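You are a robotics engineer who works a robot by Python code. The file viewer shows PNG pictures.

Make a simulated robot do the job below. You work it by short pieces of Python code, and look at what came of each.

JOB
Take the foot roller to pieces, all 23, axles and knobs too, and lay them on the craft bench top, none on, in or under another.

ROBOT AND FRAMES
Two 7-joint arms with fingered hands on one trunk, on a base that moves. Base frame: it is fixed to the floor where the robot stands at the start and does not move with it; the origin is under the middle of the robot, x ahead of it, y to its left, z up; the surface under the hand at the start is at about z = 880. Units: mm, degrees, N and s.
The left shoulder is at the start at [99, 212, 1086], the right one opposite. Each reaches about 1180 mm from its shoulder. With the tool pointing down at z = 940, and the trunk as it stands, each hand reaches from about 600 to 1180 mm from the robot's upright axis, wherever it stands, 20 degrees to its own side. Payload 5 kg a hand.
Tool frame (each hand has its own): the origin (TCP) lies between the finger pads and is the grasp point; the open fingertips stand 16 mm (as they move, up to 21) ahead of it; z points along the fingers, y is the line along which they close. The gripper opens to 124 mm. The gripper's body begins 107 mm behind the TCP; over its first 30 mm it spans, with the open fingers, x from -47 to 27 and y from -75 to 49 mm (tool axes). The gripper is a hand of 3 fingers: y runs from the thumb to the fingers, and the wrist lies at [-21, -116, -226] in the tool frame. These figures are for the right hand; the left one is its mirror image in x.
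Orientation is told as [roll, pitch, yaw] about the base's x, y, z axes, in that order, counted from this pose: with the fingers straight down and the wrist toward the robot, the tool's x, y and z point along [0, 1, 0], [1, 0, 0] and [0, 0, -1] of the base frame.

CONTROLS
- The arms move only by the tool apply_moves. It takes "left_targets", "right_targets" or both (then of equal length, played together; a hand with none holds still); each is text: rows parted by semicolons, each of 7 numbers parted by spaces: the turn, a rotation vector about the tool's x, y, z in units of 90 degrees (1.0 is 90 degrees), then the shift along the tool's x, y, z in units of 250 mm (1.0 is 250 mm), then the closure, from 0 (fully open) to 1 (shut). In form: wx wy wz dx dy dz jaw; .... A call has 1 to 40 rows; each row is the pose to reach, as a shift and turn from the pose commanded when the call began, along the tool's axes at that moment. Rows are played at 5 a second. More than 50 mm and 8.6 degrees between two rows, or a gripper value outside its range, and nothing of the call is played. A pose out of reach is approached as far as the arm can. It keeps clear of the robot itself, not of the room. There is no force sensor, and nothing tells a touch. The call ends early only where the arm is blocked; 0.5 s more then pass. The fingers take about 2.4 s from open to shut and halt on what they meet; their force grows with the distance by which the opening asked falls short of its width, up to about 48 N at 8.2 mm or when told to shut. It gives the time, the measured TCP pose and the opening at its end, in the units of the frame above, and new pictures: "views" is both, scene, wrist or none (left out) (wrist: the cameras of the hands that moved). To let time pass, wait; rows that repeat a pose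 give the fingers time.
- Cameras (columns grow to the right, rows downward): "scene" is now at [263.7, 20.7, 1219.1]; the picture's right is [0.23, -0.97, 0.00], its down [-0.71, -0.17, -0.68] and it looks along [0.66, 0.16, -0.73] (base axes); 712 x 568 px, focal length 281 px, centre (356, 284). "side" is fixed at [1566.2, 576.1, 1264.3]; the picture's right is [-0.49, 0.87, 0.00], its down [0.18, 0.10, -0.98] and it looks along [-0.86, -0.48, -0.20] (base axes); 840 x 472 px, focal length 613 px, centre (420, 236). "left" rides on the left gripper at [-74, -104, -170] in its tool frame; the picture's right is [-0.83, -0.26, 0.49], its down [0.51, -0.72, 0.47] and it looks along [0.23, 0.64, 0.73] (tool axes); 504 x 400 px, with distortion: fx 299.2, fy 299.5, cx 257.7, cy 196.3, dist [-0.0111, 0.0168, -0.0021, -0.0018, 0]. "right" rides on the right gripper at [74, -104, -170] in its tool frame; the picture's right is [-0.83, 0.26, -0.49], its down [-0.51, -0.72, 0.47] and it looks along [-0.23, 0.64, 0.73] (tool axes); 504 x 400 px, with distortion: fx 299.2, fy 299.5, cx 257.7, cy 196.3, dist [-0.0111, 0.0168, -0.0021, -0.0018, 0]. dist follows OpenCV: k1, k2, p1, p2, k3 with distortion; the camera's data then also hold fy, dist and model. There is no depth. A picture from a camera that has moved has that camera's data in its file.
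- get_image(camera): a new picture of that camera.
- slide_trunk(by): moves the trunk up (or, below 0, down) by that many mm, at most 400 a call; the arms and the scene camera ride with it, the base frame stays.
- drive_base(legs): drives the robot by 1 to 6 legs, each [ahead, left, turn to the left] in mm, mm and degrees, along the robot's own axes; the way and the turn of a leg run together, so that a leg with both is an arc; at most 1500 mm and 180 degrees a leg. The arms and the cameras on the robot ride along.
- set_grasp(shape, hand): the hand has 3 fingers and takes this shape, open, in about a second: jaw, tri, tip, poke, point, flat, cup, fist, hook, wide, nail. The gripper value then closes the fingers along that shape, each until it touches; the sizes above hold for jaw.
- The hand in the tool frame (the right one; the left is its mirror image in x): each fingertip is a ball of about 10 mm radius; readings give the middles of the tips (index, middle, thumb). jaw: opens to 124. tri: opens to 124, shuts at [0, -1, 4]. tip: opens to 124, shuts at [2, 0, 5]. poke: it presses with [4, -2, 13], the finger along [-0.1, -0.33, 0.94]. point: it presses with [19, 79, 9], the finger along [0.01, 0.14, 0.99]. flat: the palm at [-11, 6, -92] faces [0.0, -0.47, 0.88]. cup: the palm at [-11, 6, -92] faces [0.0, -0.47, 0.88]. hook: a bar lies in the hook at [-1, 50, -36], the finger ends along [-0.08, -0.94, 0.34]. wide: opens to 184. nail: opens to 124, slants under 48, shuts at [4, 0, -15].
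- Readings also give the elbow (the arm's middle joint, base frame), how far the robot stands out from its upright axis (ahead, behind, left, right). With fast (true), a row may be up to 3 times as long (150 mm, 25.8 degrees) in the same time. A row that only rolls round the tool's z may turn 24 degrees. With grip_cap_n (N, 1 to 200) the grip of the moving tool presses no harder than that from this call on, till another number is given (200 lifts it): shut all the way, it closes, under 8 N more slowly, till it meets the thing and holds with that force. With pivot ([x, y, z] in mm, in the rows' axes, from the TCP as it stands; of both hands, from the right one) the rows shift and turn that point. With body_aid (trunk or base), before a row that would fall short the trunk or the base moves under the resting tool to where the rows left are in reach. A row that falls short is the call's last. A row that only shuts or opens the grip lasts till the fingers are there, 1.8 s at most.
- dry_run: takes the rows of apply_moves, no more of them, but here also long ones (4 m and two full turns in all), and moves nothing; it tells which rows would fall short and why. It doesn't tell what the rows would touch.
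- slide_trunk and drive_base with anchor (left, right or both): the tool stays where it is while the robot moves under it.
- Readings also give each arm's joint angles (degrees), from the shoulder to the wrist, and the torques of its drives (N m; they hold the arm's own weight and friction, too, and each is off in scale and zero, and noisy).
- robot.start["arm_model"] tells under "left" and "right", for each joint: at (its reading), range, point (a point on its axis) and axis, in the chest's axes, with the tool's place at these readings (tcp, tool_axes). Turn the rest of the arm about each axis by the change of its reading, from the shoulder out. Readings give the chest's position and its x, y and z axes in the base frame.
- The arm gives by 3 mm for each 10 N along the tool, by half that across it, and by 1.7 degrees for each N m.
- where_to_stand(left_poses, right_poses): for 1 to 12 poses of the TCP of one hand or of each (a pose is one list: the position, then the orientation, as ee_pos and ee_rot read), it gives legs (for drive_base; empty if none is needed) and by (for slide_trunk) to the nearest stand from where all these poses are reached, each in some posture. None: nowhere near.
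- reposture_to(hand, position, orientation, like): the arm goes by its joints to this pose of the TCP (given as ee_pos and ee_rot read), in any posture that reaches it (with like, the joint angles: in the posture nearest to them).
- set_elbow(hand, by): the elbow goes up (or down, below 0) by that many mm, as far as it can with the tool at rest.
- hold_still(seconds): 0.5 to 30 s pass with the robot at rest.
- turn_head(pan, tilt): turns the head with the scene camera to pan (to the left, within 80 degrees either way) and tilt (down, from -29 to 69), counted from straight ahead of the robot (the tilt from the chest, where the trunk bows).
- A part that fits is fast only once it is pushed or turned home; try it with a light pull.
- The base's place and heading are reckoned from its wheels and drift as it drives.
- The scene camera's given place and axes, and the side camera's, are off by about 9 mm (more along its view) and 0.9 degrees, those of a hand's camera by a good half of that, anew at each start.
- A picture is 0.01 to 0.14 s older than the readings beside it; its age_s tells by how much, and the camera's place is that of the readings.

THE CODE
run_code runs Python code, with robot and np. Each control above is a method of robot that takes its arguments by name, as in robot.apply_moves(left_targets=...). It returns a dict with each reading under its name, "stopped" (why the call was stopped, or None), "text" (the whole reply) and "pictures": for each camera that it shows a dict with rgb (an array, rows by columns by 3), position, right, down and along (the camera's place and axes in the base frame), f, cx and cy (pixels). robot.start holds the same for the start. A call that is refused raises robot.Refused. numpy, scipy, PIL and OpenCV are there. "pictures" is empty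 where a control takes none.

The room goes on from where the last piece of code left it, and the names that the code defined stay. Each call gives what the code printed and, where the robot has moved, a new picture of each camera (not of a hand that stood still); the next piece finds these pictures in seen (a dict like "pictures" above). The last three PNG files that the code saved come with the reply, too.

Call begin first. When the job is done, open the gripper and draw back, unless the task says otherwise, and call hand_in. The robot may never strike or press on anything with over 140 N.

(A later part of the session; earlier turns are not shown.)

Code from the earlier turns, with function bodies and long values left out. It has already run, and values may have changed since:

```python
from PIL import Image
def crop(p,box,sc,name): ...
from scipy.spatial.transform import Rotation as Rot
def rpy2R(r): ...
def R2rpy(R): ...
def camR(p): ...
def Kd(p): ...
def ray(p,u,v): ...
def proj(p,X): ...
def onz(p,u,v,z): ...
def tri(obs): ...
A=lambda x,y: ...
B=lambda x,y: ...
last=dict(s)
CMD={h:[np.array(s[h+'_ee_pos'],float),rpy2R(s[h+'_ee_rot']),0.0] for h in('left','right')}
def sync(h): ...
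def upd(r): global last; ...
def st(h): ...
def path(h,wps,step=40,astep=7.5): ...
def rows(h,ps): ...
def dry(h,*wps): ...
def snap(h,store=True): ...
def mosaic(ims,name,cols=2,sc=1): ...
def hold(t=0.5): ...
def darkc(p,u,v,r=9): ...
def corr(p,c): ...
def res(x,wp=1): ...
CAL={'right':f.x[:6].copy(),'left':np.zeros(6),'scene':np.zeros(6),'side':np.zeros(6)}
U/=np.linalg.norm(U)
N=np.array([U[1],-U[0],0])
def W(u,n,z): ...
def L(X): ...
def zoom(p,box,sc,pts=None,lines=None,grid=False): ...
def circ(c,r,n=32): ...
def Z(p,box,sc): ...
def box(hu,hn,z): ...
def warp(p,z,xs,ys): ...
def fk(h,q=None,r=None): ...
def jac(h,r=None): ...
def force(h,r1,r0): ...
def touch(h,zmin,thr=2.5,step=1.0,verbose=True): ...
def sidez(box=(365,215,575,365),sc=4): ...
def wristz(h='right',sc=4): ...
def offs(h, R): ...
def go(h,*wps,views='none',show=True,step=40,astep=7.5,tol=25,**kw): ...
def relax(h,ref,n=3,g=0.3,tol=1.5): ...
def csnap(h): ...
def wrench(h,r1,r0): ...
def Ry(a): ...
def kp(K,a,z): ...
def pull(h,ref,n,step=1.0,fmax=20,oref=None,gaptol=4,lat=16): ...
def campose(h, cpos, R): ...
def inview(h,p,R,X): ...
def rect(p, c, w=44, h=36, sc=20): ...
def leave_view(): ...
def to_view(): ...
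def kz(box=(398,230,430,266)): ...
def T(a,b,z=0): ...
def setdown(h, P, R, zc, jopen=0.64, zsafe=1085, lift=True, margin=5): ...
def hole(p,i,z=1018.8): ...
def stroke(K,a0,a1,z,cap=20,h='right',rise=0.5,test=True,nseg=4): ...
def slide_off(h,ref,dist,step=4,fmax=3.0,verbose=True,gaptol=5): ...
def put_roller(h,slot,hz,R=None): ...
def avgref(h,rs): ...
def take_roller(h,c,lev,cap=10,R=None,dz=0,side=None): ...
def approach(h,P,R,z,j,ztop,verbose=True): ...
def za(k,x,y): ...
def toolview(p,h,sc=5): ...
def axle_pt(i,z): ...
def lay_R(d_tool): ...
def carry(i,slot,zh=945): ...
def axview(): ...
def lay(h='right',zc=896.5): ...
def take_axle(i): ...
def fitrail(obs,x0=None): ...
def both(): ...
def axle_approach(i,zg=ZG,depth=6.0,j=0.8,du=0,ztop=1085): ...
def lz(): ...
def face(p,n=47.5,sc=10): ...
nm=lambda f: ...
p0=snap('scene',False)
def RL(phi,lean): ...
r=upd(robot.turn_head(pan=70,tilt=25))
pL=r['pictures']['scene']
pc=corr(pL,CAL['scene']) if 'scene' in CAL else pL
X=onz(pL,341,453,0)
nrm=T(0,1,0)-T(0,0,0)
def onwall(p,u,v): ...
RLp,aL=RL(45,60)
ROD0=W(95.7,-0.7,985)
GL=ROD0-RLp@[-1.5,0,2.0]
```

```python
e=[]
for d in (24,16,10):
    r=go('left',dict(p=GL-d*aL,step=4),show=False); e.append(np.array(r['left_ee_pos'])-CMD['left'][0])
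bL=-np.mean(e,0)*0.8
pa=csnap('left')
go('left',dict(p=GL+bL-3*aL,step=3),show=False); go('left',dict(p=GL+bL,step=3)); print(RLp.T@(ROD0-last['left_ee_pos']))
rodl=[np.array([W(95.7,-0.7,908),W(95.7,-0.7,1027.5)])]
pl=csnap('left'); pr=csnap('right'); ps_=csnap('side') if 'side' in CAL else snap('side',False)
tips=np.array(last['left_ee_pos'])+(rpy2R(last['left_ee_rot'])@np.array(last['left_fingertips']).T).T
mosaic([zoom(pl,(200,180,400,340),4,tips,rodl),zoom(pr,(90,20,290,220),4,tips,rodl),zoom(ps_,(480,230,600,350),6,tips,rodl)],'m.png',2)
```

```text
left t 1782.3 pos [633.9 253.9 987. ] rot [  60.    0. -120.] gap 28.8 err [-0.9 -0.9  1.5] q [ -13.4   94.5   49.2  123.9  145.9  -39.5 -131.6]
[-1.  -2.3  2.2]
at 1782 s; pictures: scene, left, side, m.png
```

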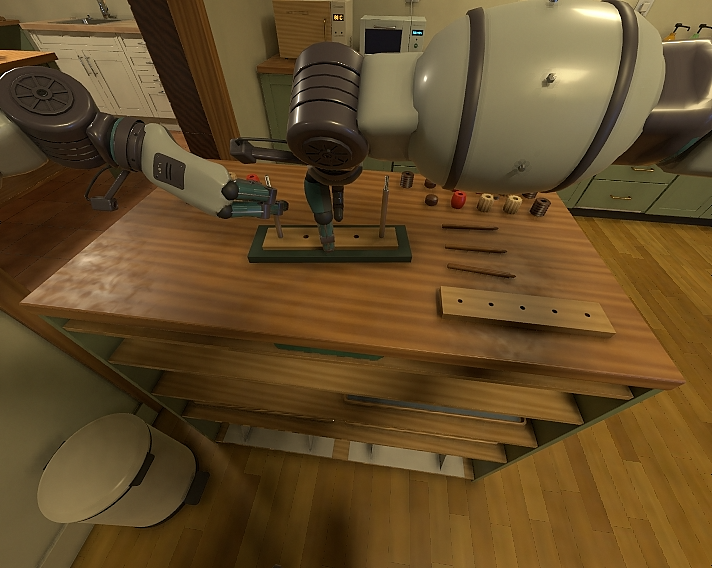

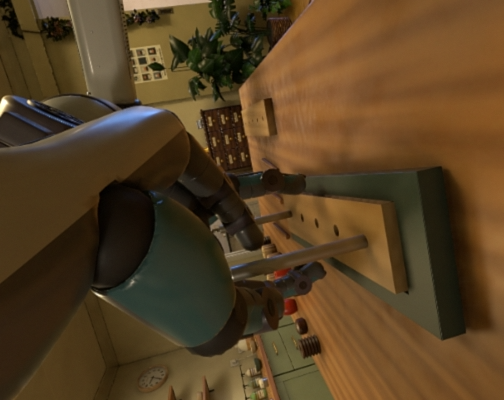

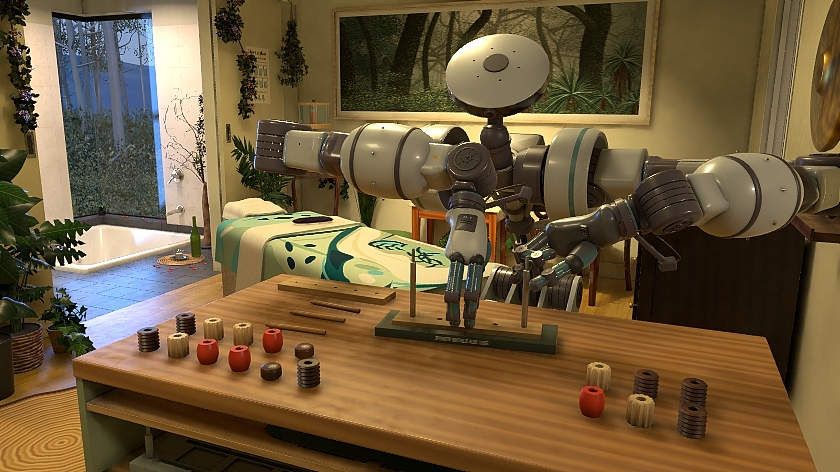

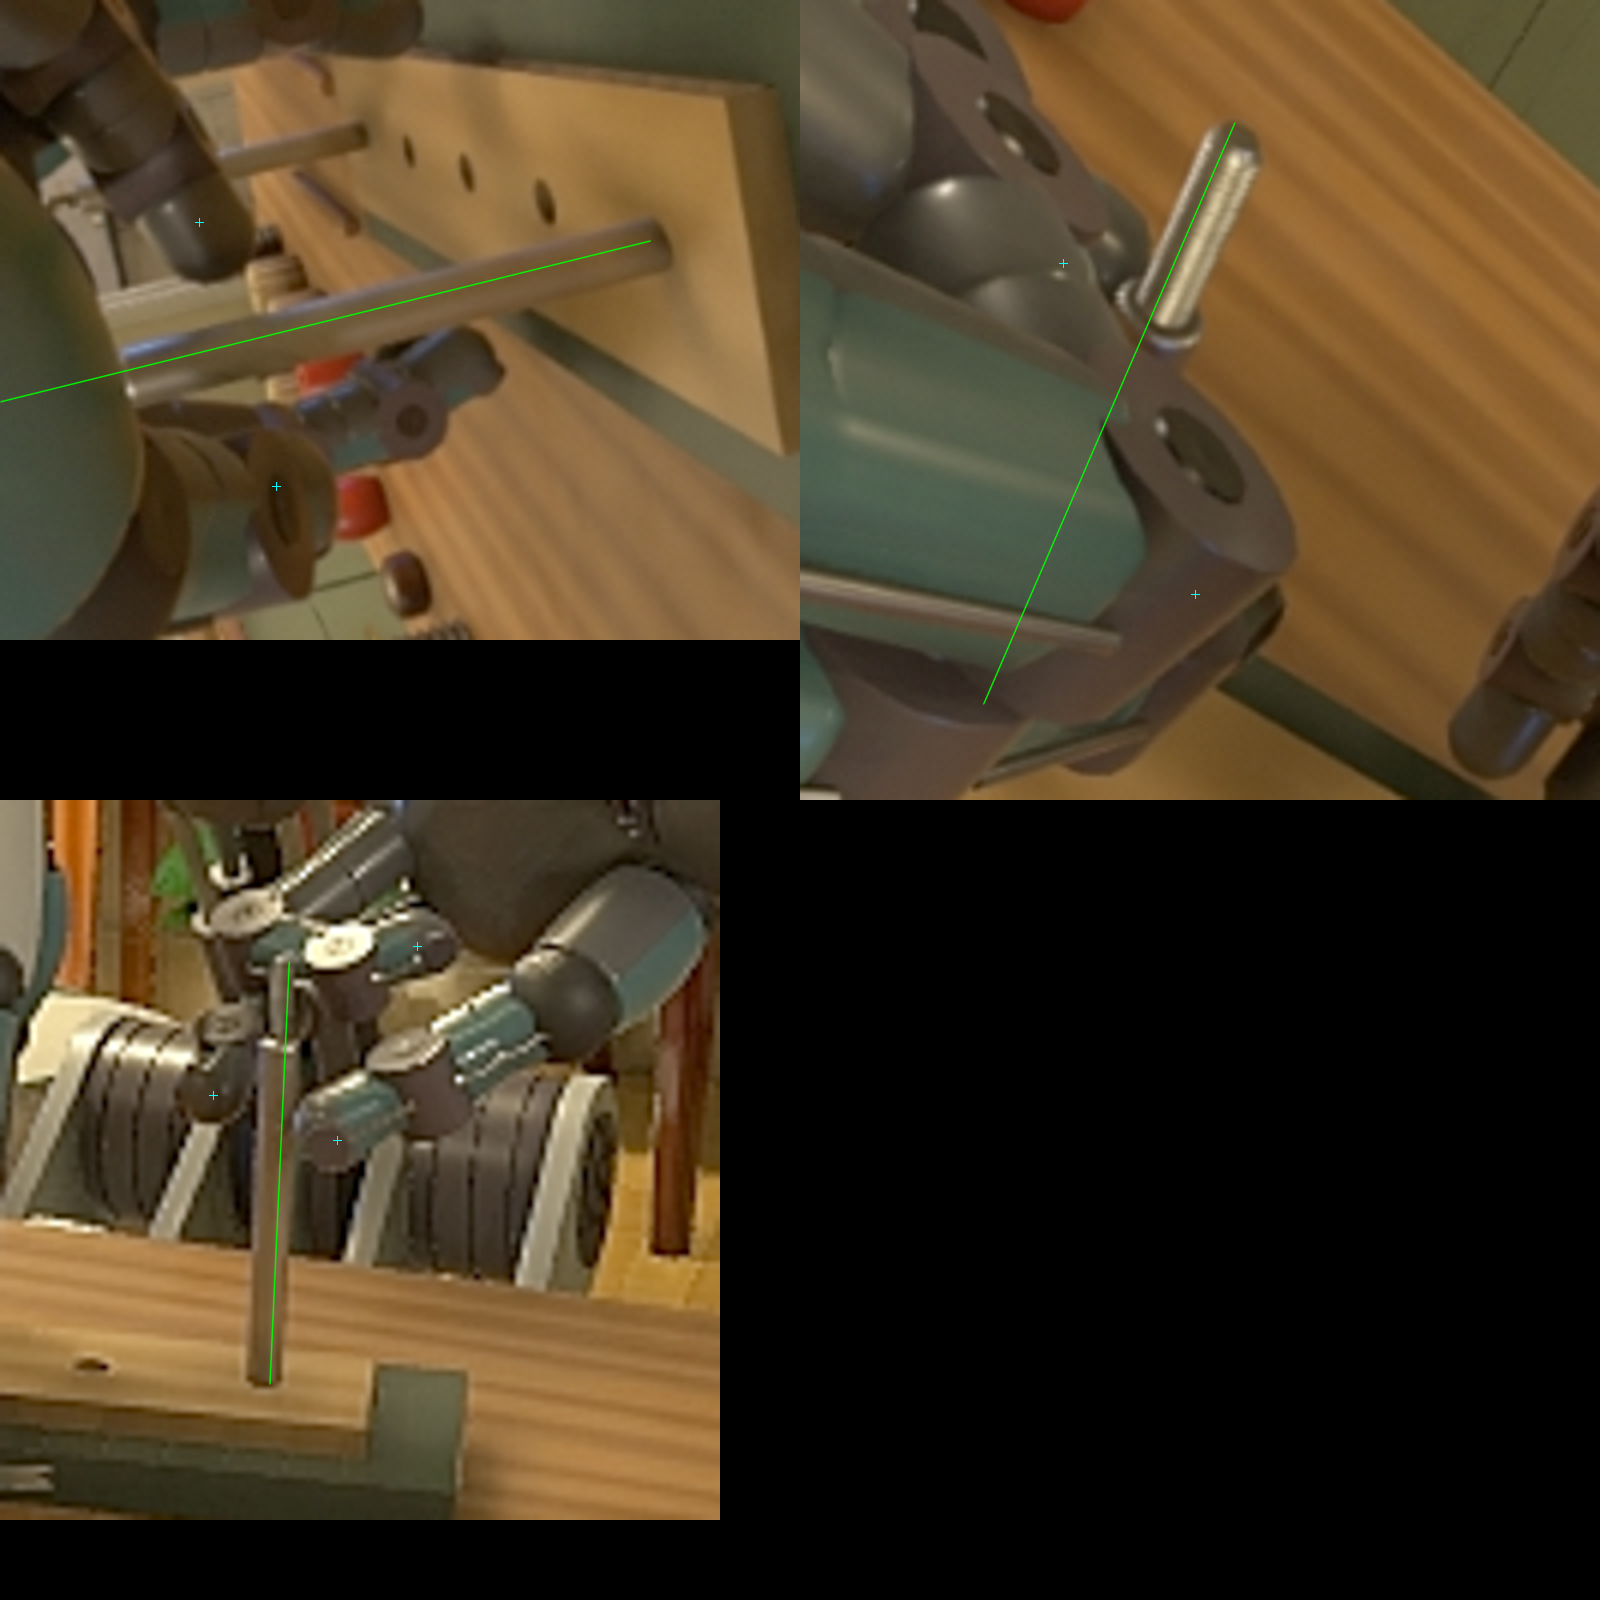

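```python
go('right',dict(d=-7*U,step=4),show=False)
go('left',dict(d=-1.0*RLp[:,1]+[0,0,-14],step=4),dict(j=0.86),dict(n=1)); print(RLp.T@(W(95.7,-0.7,971)-last['left_ee_pos']))
rL0=dict(last)
go('left',dict(j=0.92,n=3,jramp=True),dict(j=1.0),dict(n=5),grip_cap_n=14); print(last['left_fingertips'],force('left',last,rL0))
PV=W(-123.6,-0.85,893); C0=[CMD['left'][0].copy(),CMD['left'][1].copy()]
def tiltL(th):
    Q=Rot.from_rotvec(np.radians(th)*N).as_matrix(); return dict(p=PV+Q@(C0[0]-PV),R=Q@C0[1],step=1.5)
g0=last['left_finger_gap']
if g0>5:
  for th in (0.5,1,1.5,2):
    r=go('left',tiltL(th),show=False); print(th,np.array(r['left_ee_pos'])-CMD['left'][0],force('left',r,rL0),r['left_finger_gap'])
    if abs(r['left_finger_gap']-g0)>1.5: break
mosaic([zoom(snap('left',False),(200,150,480,360),3),sidez()],'m.png',2)
```

```text
left t 1785.4 pos [634.6 256.1 973.5] rot [  59.9   -0.1 -120. ] gap 15.6 err [-0.7  0.4  2. ] q [ -14.4   94.4   48.4  123.7  146.4  -38.9 -133.7]
[-1.2 -0.   2.9]
left t 1787.8 pos [634.7 256.1 973.5] rot [  59.9   -0.2 -120. ] gap 5.6 err [-0.6  0.4  2. ] q [ -14.4   94.4   48.4  123.7  146.6  -38.9 -133.7]
[[-2.4, 12.1, 5.2], [11.7, -4.3, -70.7], [0.2, -13.0, 2.3]] [0.9 0.2 0.4]
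0.5 [1.1 0.9 1. ] [-0.3  1.8 -0.4] 5.6
1 [ 0.2 -0.4  0.4] [ 0.   1.  -1.1] 5.6
1.5 [0.9 0.4 0.5] [-0.5  0.8 -1. ] 5.6
2 [0.3 0.1 0.7] [-0.1  0.1 -1.5] 5.6
at 1790 s; pictures: scene, right, left, side, m.png
```

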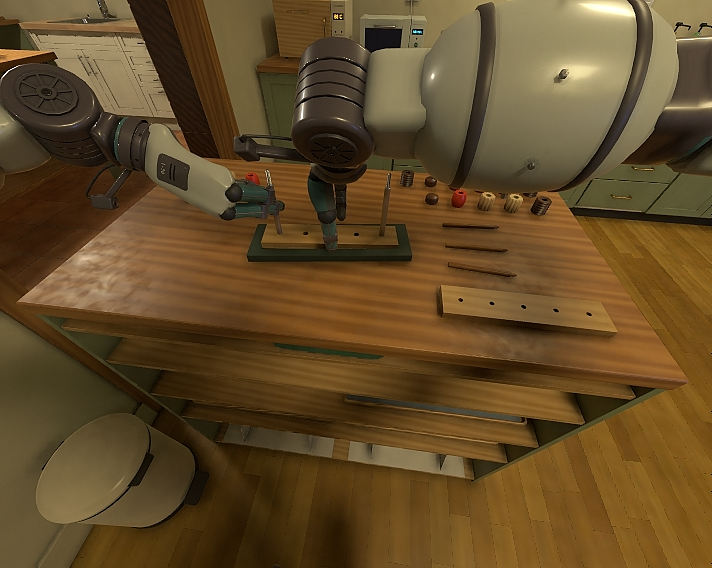

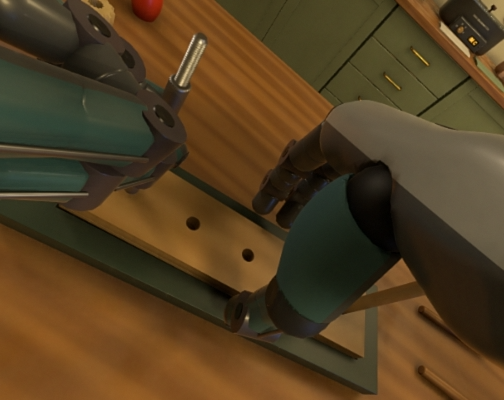

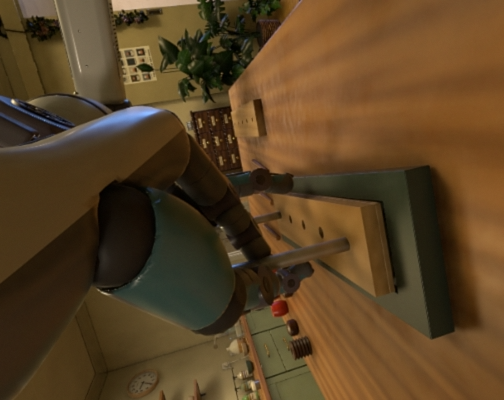

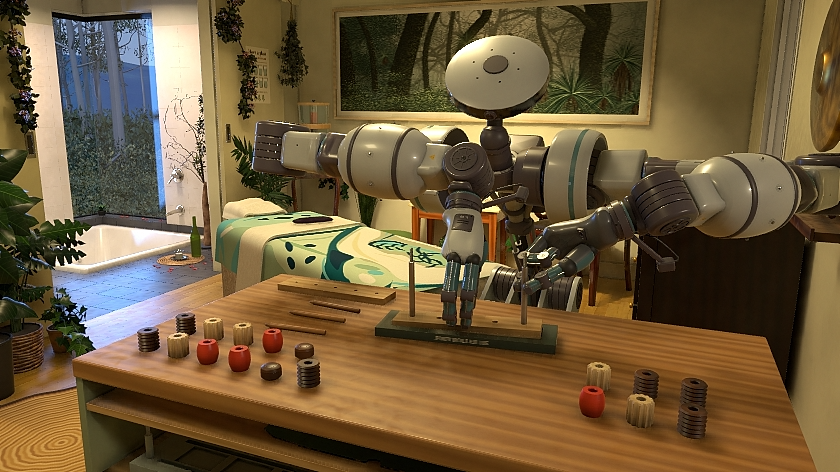

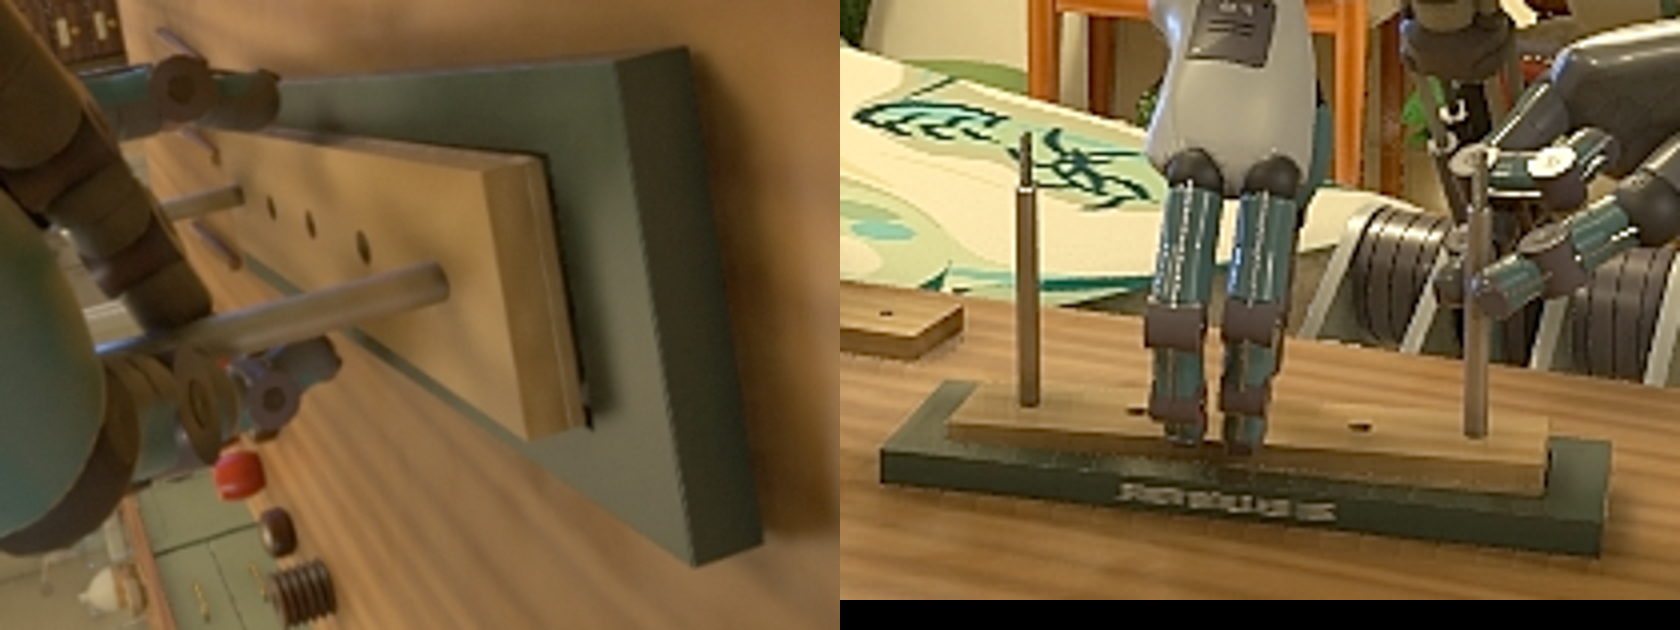

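```python
pA=snap('left',False)
for th in (3,4,5,5.5):
    r=go('left',tiltL(th),show=False); print(th,np.array(r['left_ee_pos'])-CMD['left'][0],force('left',r,rL0),r['left_finger_gap'])
    if abs(r['left_finger_gap']-g0)>1.5: break
def avgsnap(cam,n=6):
    ps=[snap(cam,False) for _ in range(n)]; p=dict(ps[0]); p['rgb']=np.mean([q['rgb'].astype(float) for q in ps],0).round().astype(np.uint8); return p
pB=avgsnap('left'); sB=avgsnap('side')
mosaic([zoom(pA,(330,170,430,320),7),zoom(pB,(330,170,430,320),7)],'m.png',2)
Image.fromarray(zoom(sB,(365,235,575,365),8)).save('s.png')
```

```text
3 [0.8 0.6 0.5] [ 0.   0.  -0.7] 5.6
4 [-1.4 -0.3  0.5] [ 0.  -0.8 -1.1] 5.6
5 [-2.9 -0.8  2.4] [ 0.2 -0.6 -1.1] 5.6
5.5 [-0.8  0.2  1.4] [-0.7 -0.1 -1.1] 5.5
at 1794 s; pictures: scene, left, side, m.png, s.png
```

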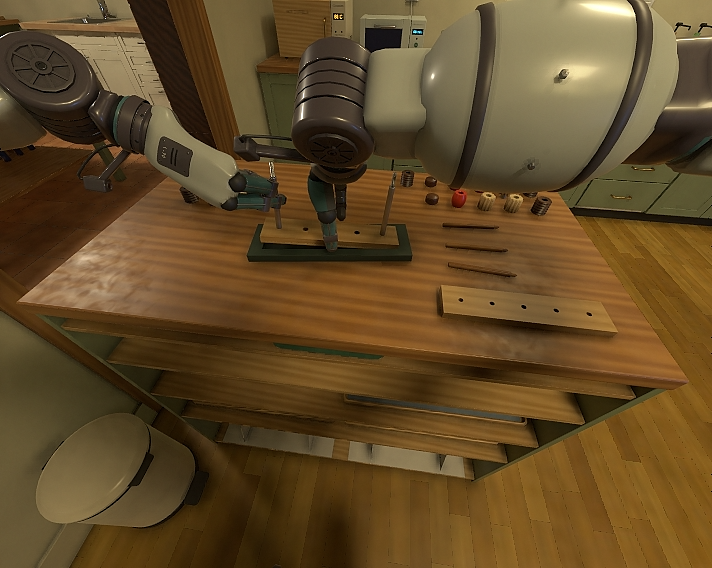

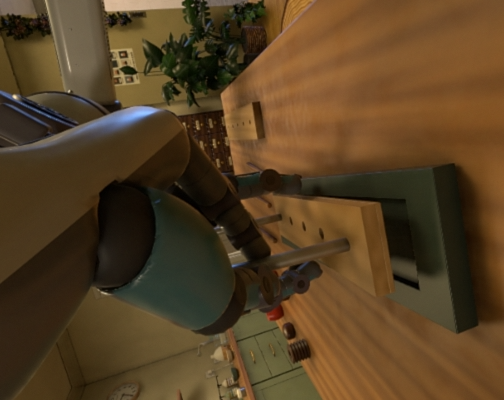

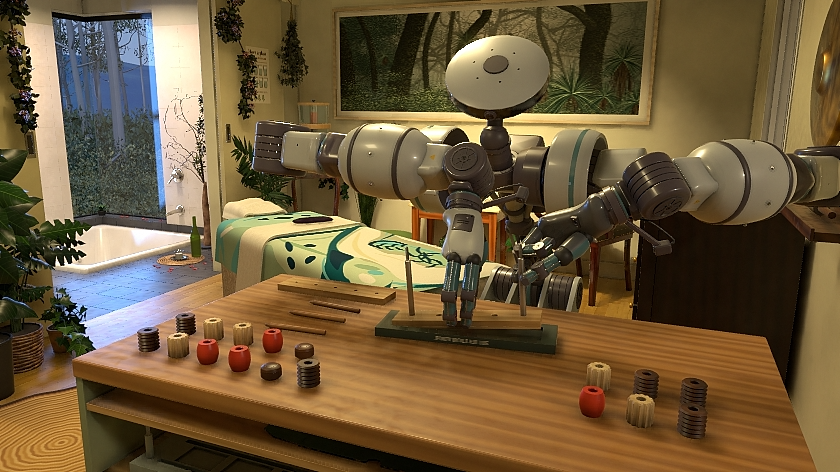

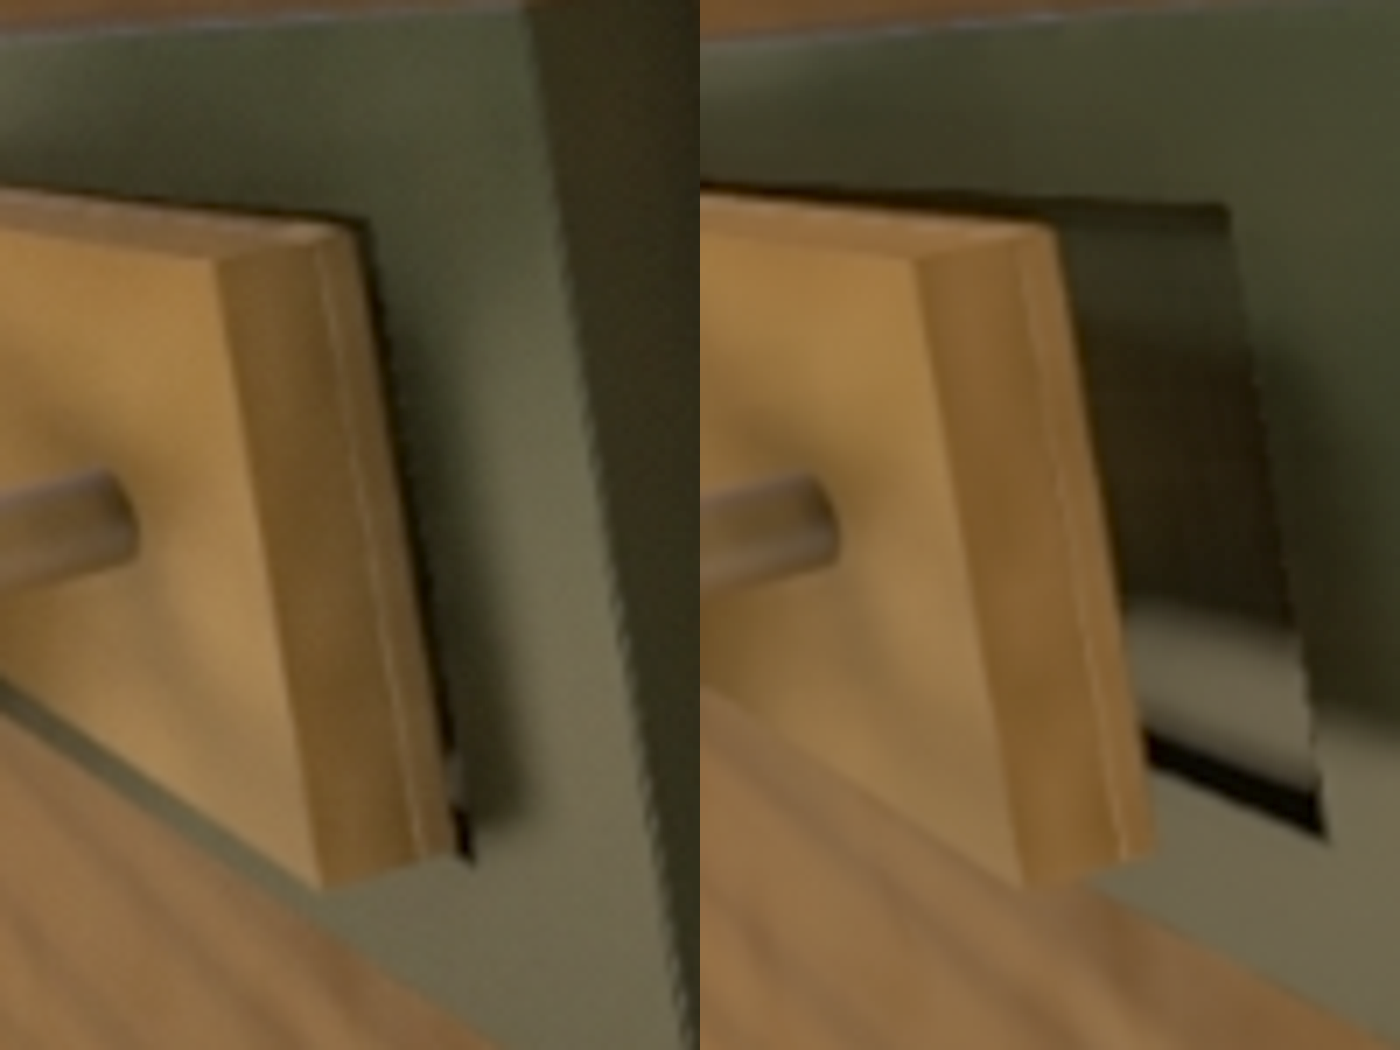

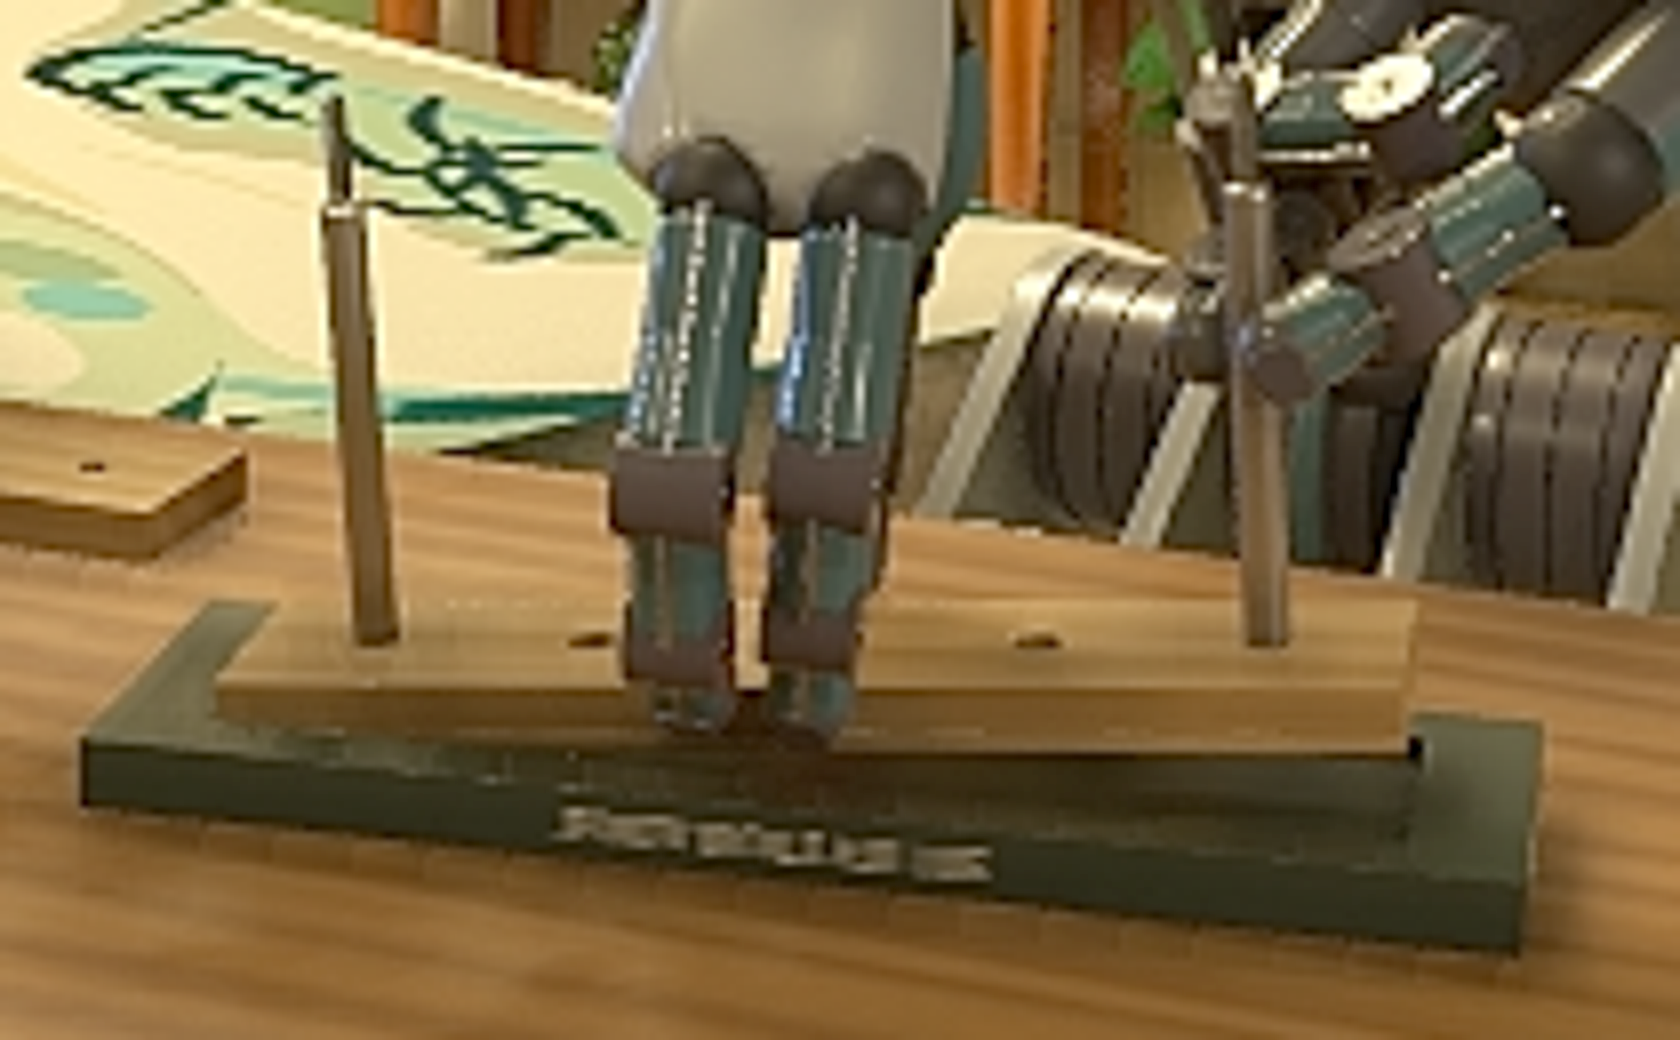

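```python
Q=Rot.from_rotvec(np.radians(5.3)*N).as_matrix()
RG2=Q@Ry(0)@Rot.from_rotvec([np.radians(-1.0),0,0]).as_matrix()
r0=dict(last)
print(L(last['right_ee_pos']),L(CMD['right'][0]))
c=L(CMD['right'][0])
go('right',dict(p=W(c[0]+2,c[1],921),R=RG2,astep=2,step=2)); print(L(last['right_ee_pos']),force('right',last,r0),force('left',last,r0))
for i in range(6):
    if last['right_ee_pos'][2]<917.2: break
    r=go('right',dict(d=[0,0,-1]),show=False); F=force('right',r,r0); print(L(r['right_ee_pos']),F,r['right_finger_gap'])
    if F[2]>3: break
mosaic([zoom(snap('right',False),(140,140,360,360),4),zoom(snap('left',False),(200,150,420,360),4),zoom(snap('side',False),(420,280,520,360),8)],'m.png',2)
```

```text
[ -3.   -0.7 925.6] [ -4.1   1.7 924.6]
right t 1794.8 pos [661.1 160.2 923.4] rot [ 5.3 -0.8 14.9] gap 66.4 err [-2.5 -1.   2.4] q [132.5  21.4 -91.5 115.4  59.5 -77.7  85.5]
[ -2.4  -1.  923.4] [ 1.2 -0.8 -0.5] [-0.4  1.   0.1]
[ -2.9  -1.3 922.5] [ 1.3 -0.2 -0.6] 66.4
[ -2.2  -1.  920.7] [ 0.7 -0.9 -0.1] 66.4
[ -2.6  -1.2 919. ] [ 0.5 -1.1  0.5] 66.4
[ -3.1  -0.  917.9] [ 1.2 -0.7 -0.5] 66.4
[ -1.8  -1.4 916.7] [ 0.5 -1.4  0.7] 66.4
at 1797 s; pictures: scene, right, side, m.png
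```

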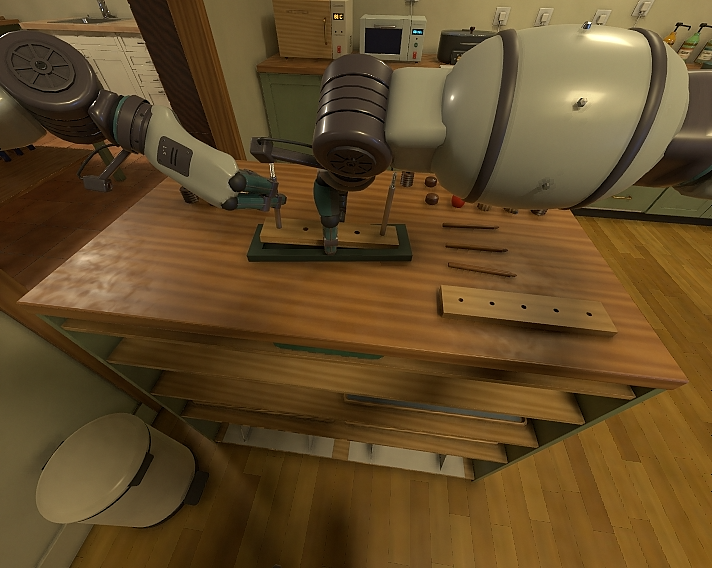

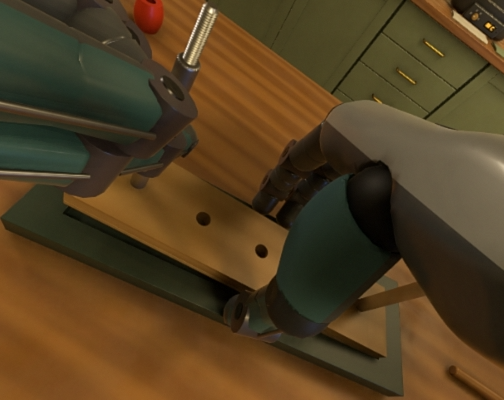

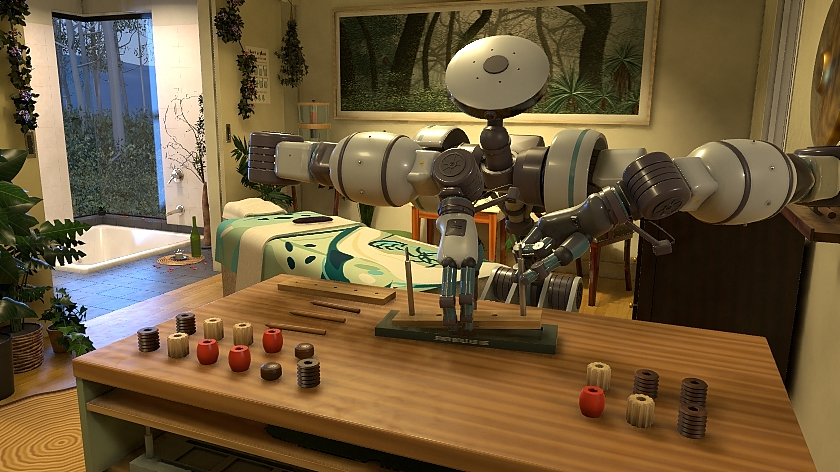

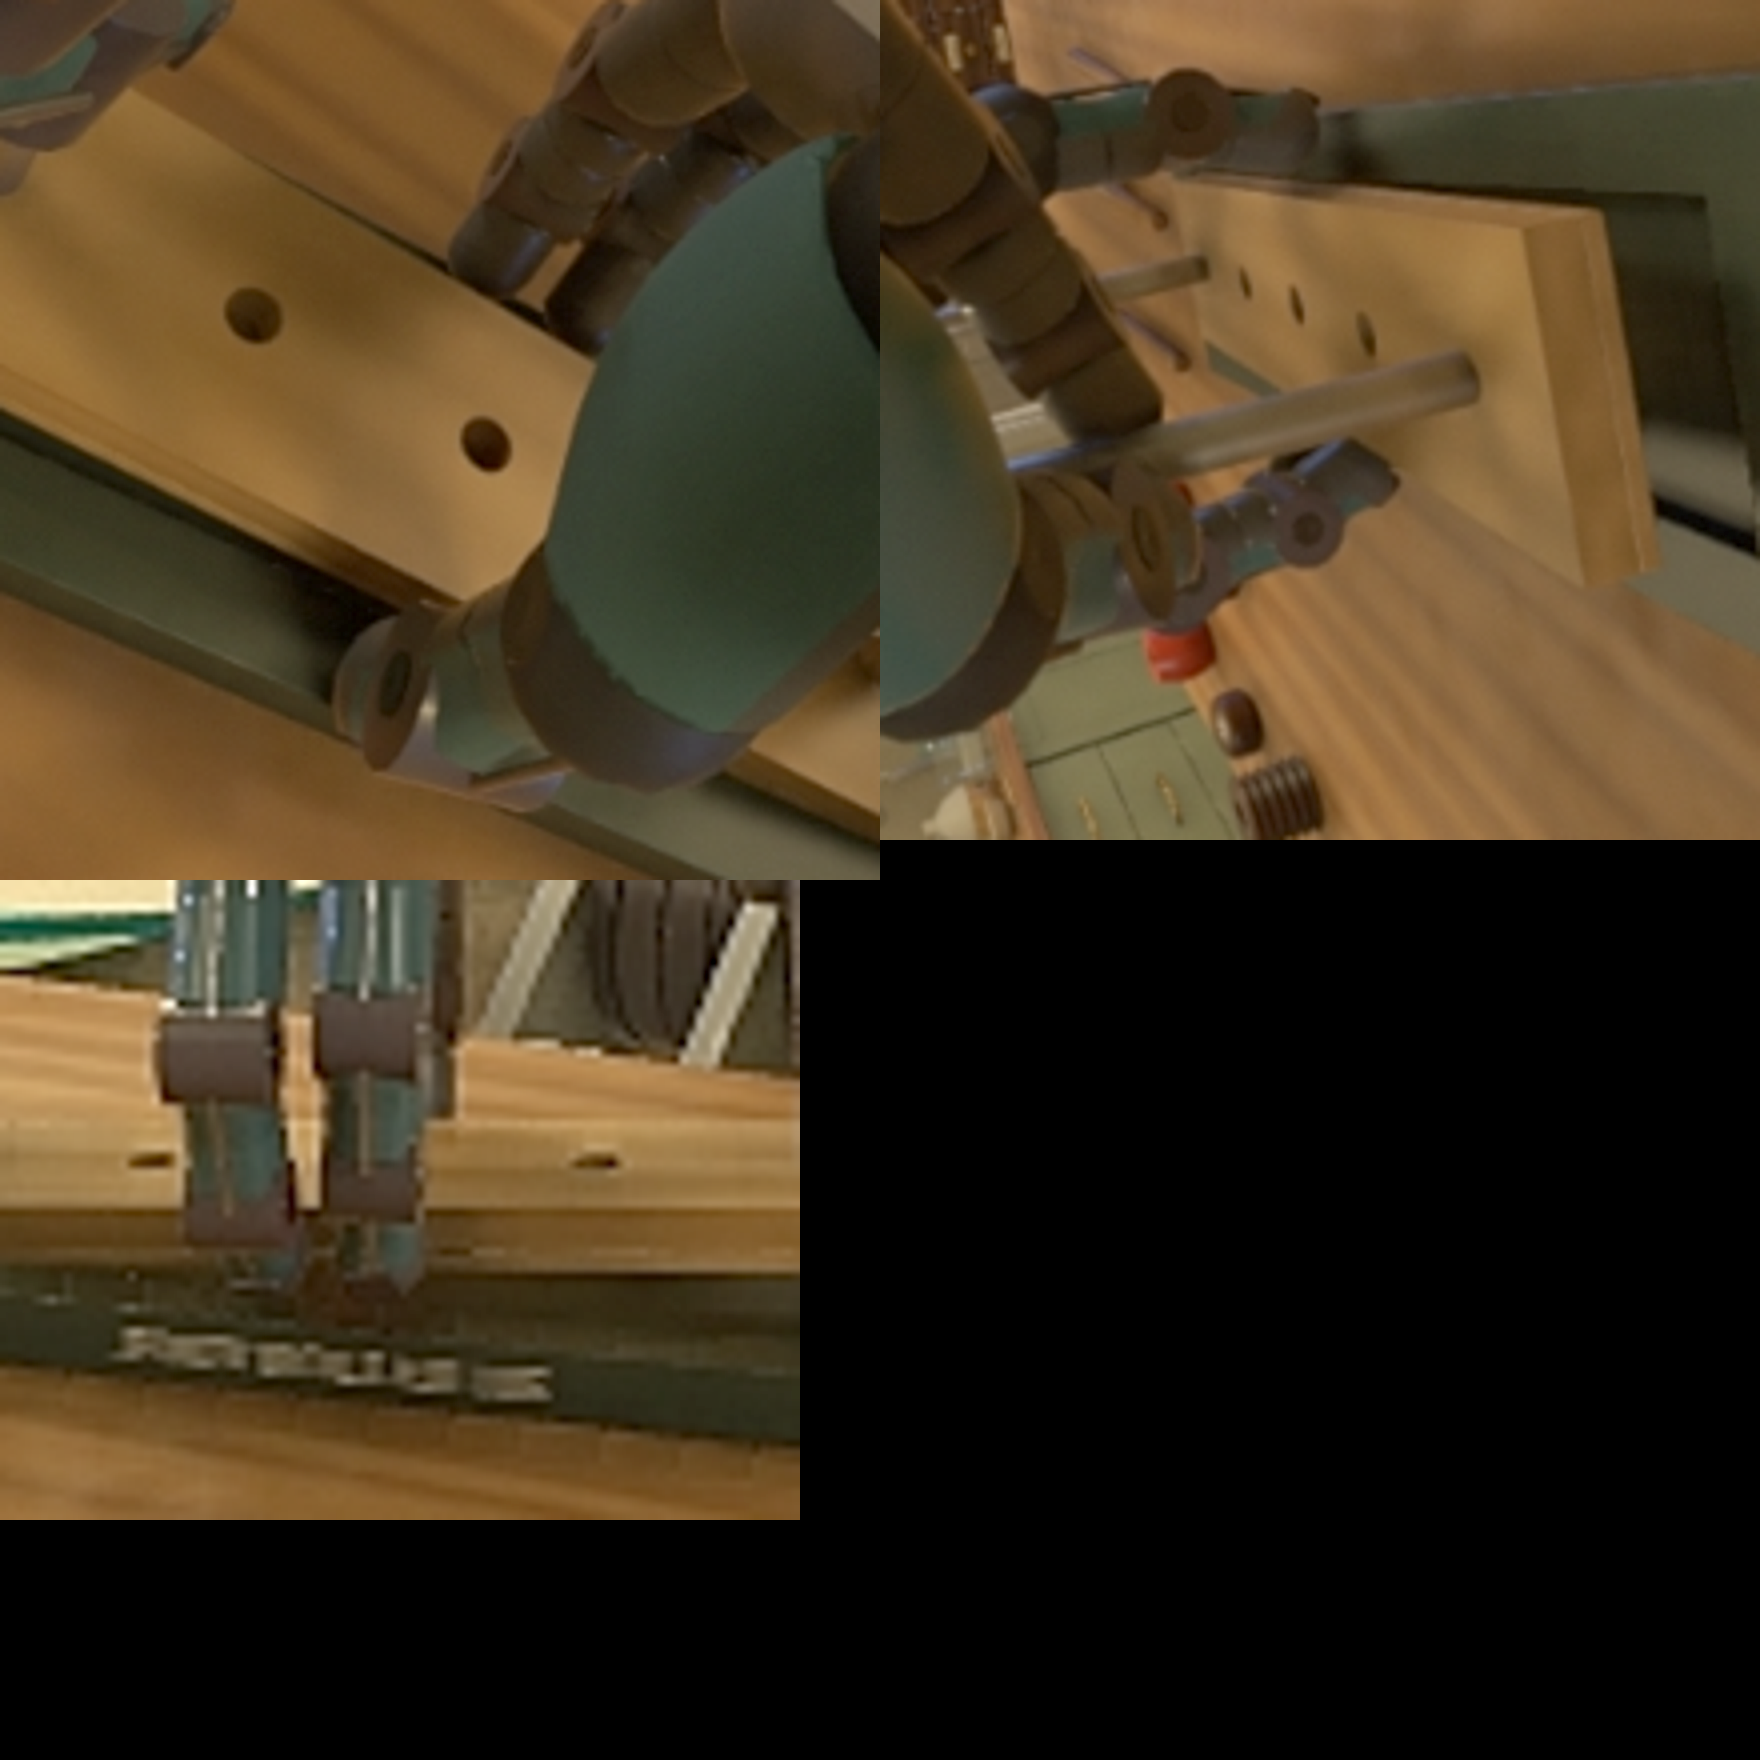

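```python
go('right',dict(d=2*N+[0,0,0.3]),dict(j=0.56,n=5,jramp=True),dict(n=2),grip_cap_n=25); print(last['right_fingertips'],force('right',last,r0),force('left',last,r0))
go('right',dict(j=0.66,n=4,jramp=True),dict(j=1.0),dict(n=3)); print(last['right_fingertips'],force('right',last,r0),force('left',last,r0),last['left_finger_gap'])
ims=[zoom(snap('right',False),(140,140,360,360),4),zoom(snap('left',False),(200,150,420,360),4),zoom(snap('side',False),(420,280,520,360),8)]
if 52<last['right_finger_gap']<57:
    go('left',dict(j=0.97),dict(j=0.8,n=6,jramp=True),dict(n=3))
    print(last['right_finger_gap'])
    ims.append(sidez())
mosaic(ims,'m.png',2)
```

```text
right t 1799.7 pos [661.9 161.1 917.5] rot [ 5.2 -0.7 14.9] gap 54.1 err [-3.6 -0.6  1.2] q [132.   21.3 -91.7 115.3  58.9 -77.5  85.5]
[[8.9, 35.5, 5.3], [-16.5, 38.1, 5.2], [0.1, -39.2, 3.7]] [ 0.9 -0.3 -1.2] [0.3 0.2 0.1]
right t 1801.6 pos [661.7 161.1 917.4] rot [ 5.3 -0.8 14.9] gap 51.0 err [-3.8 -0.6  1.1] q [132.   21.3 -91.7 115.3  58.9 -77.5  85.6]
[[7.5, 34.4, 4.8], [-17.0, 36.1, 4.5], [-0.3, -37.4, 3.6]] [-0.9 -1.  -0.5] [ 1.4  0.4 -0.2] 4.3
at 1802 s; pictures: scene, right, side, m.png
```

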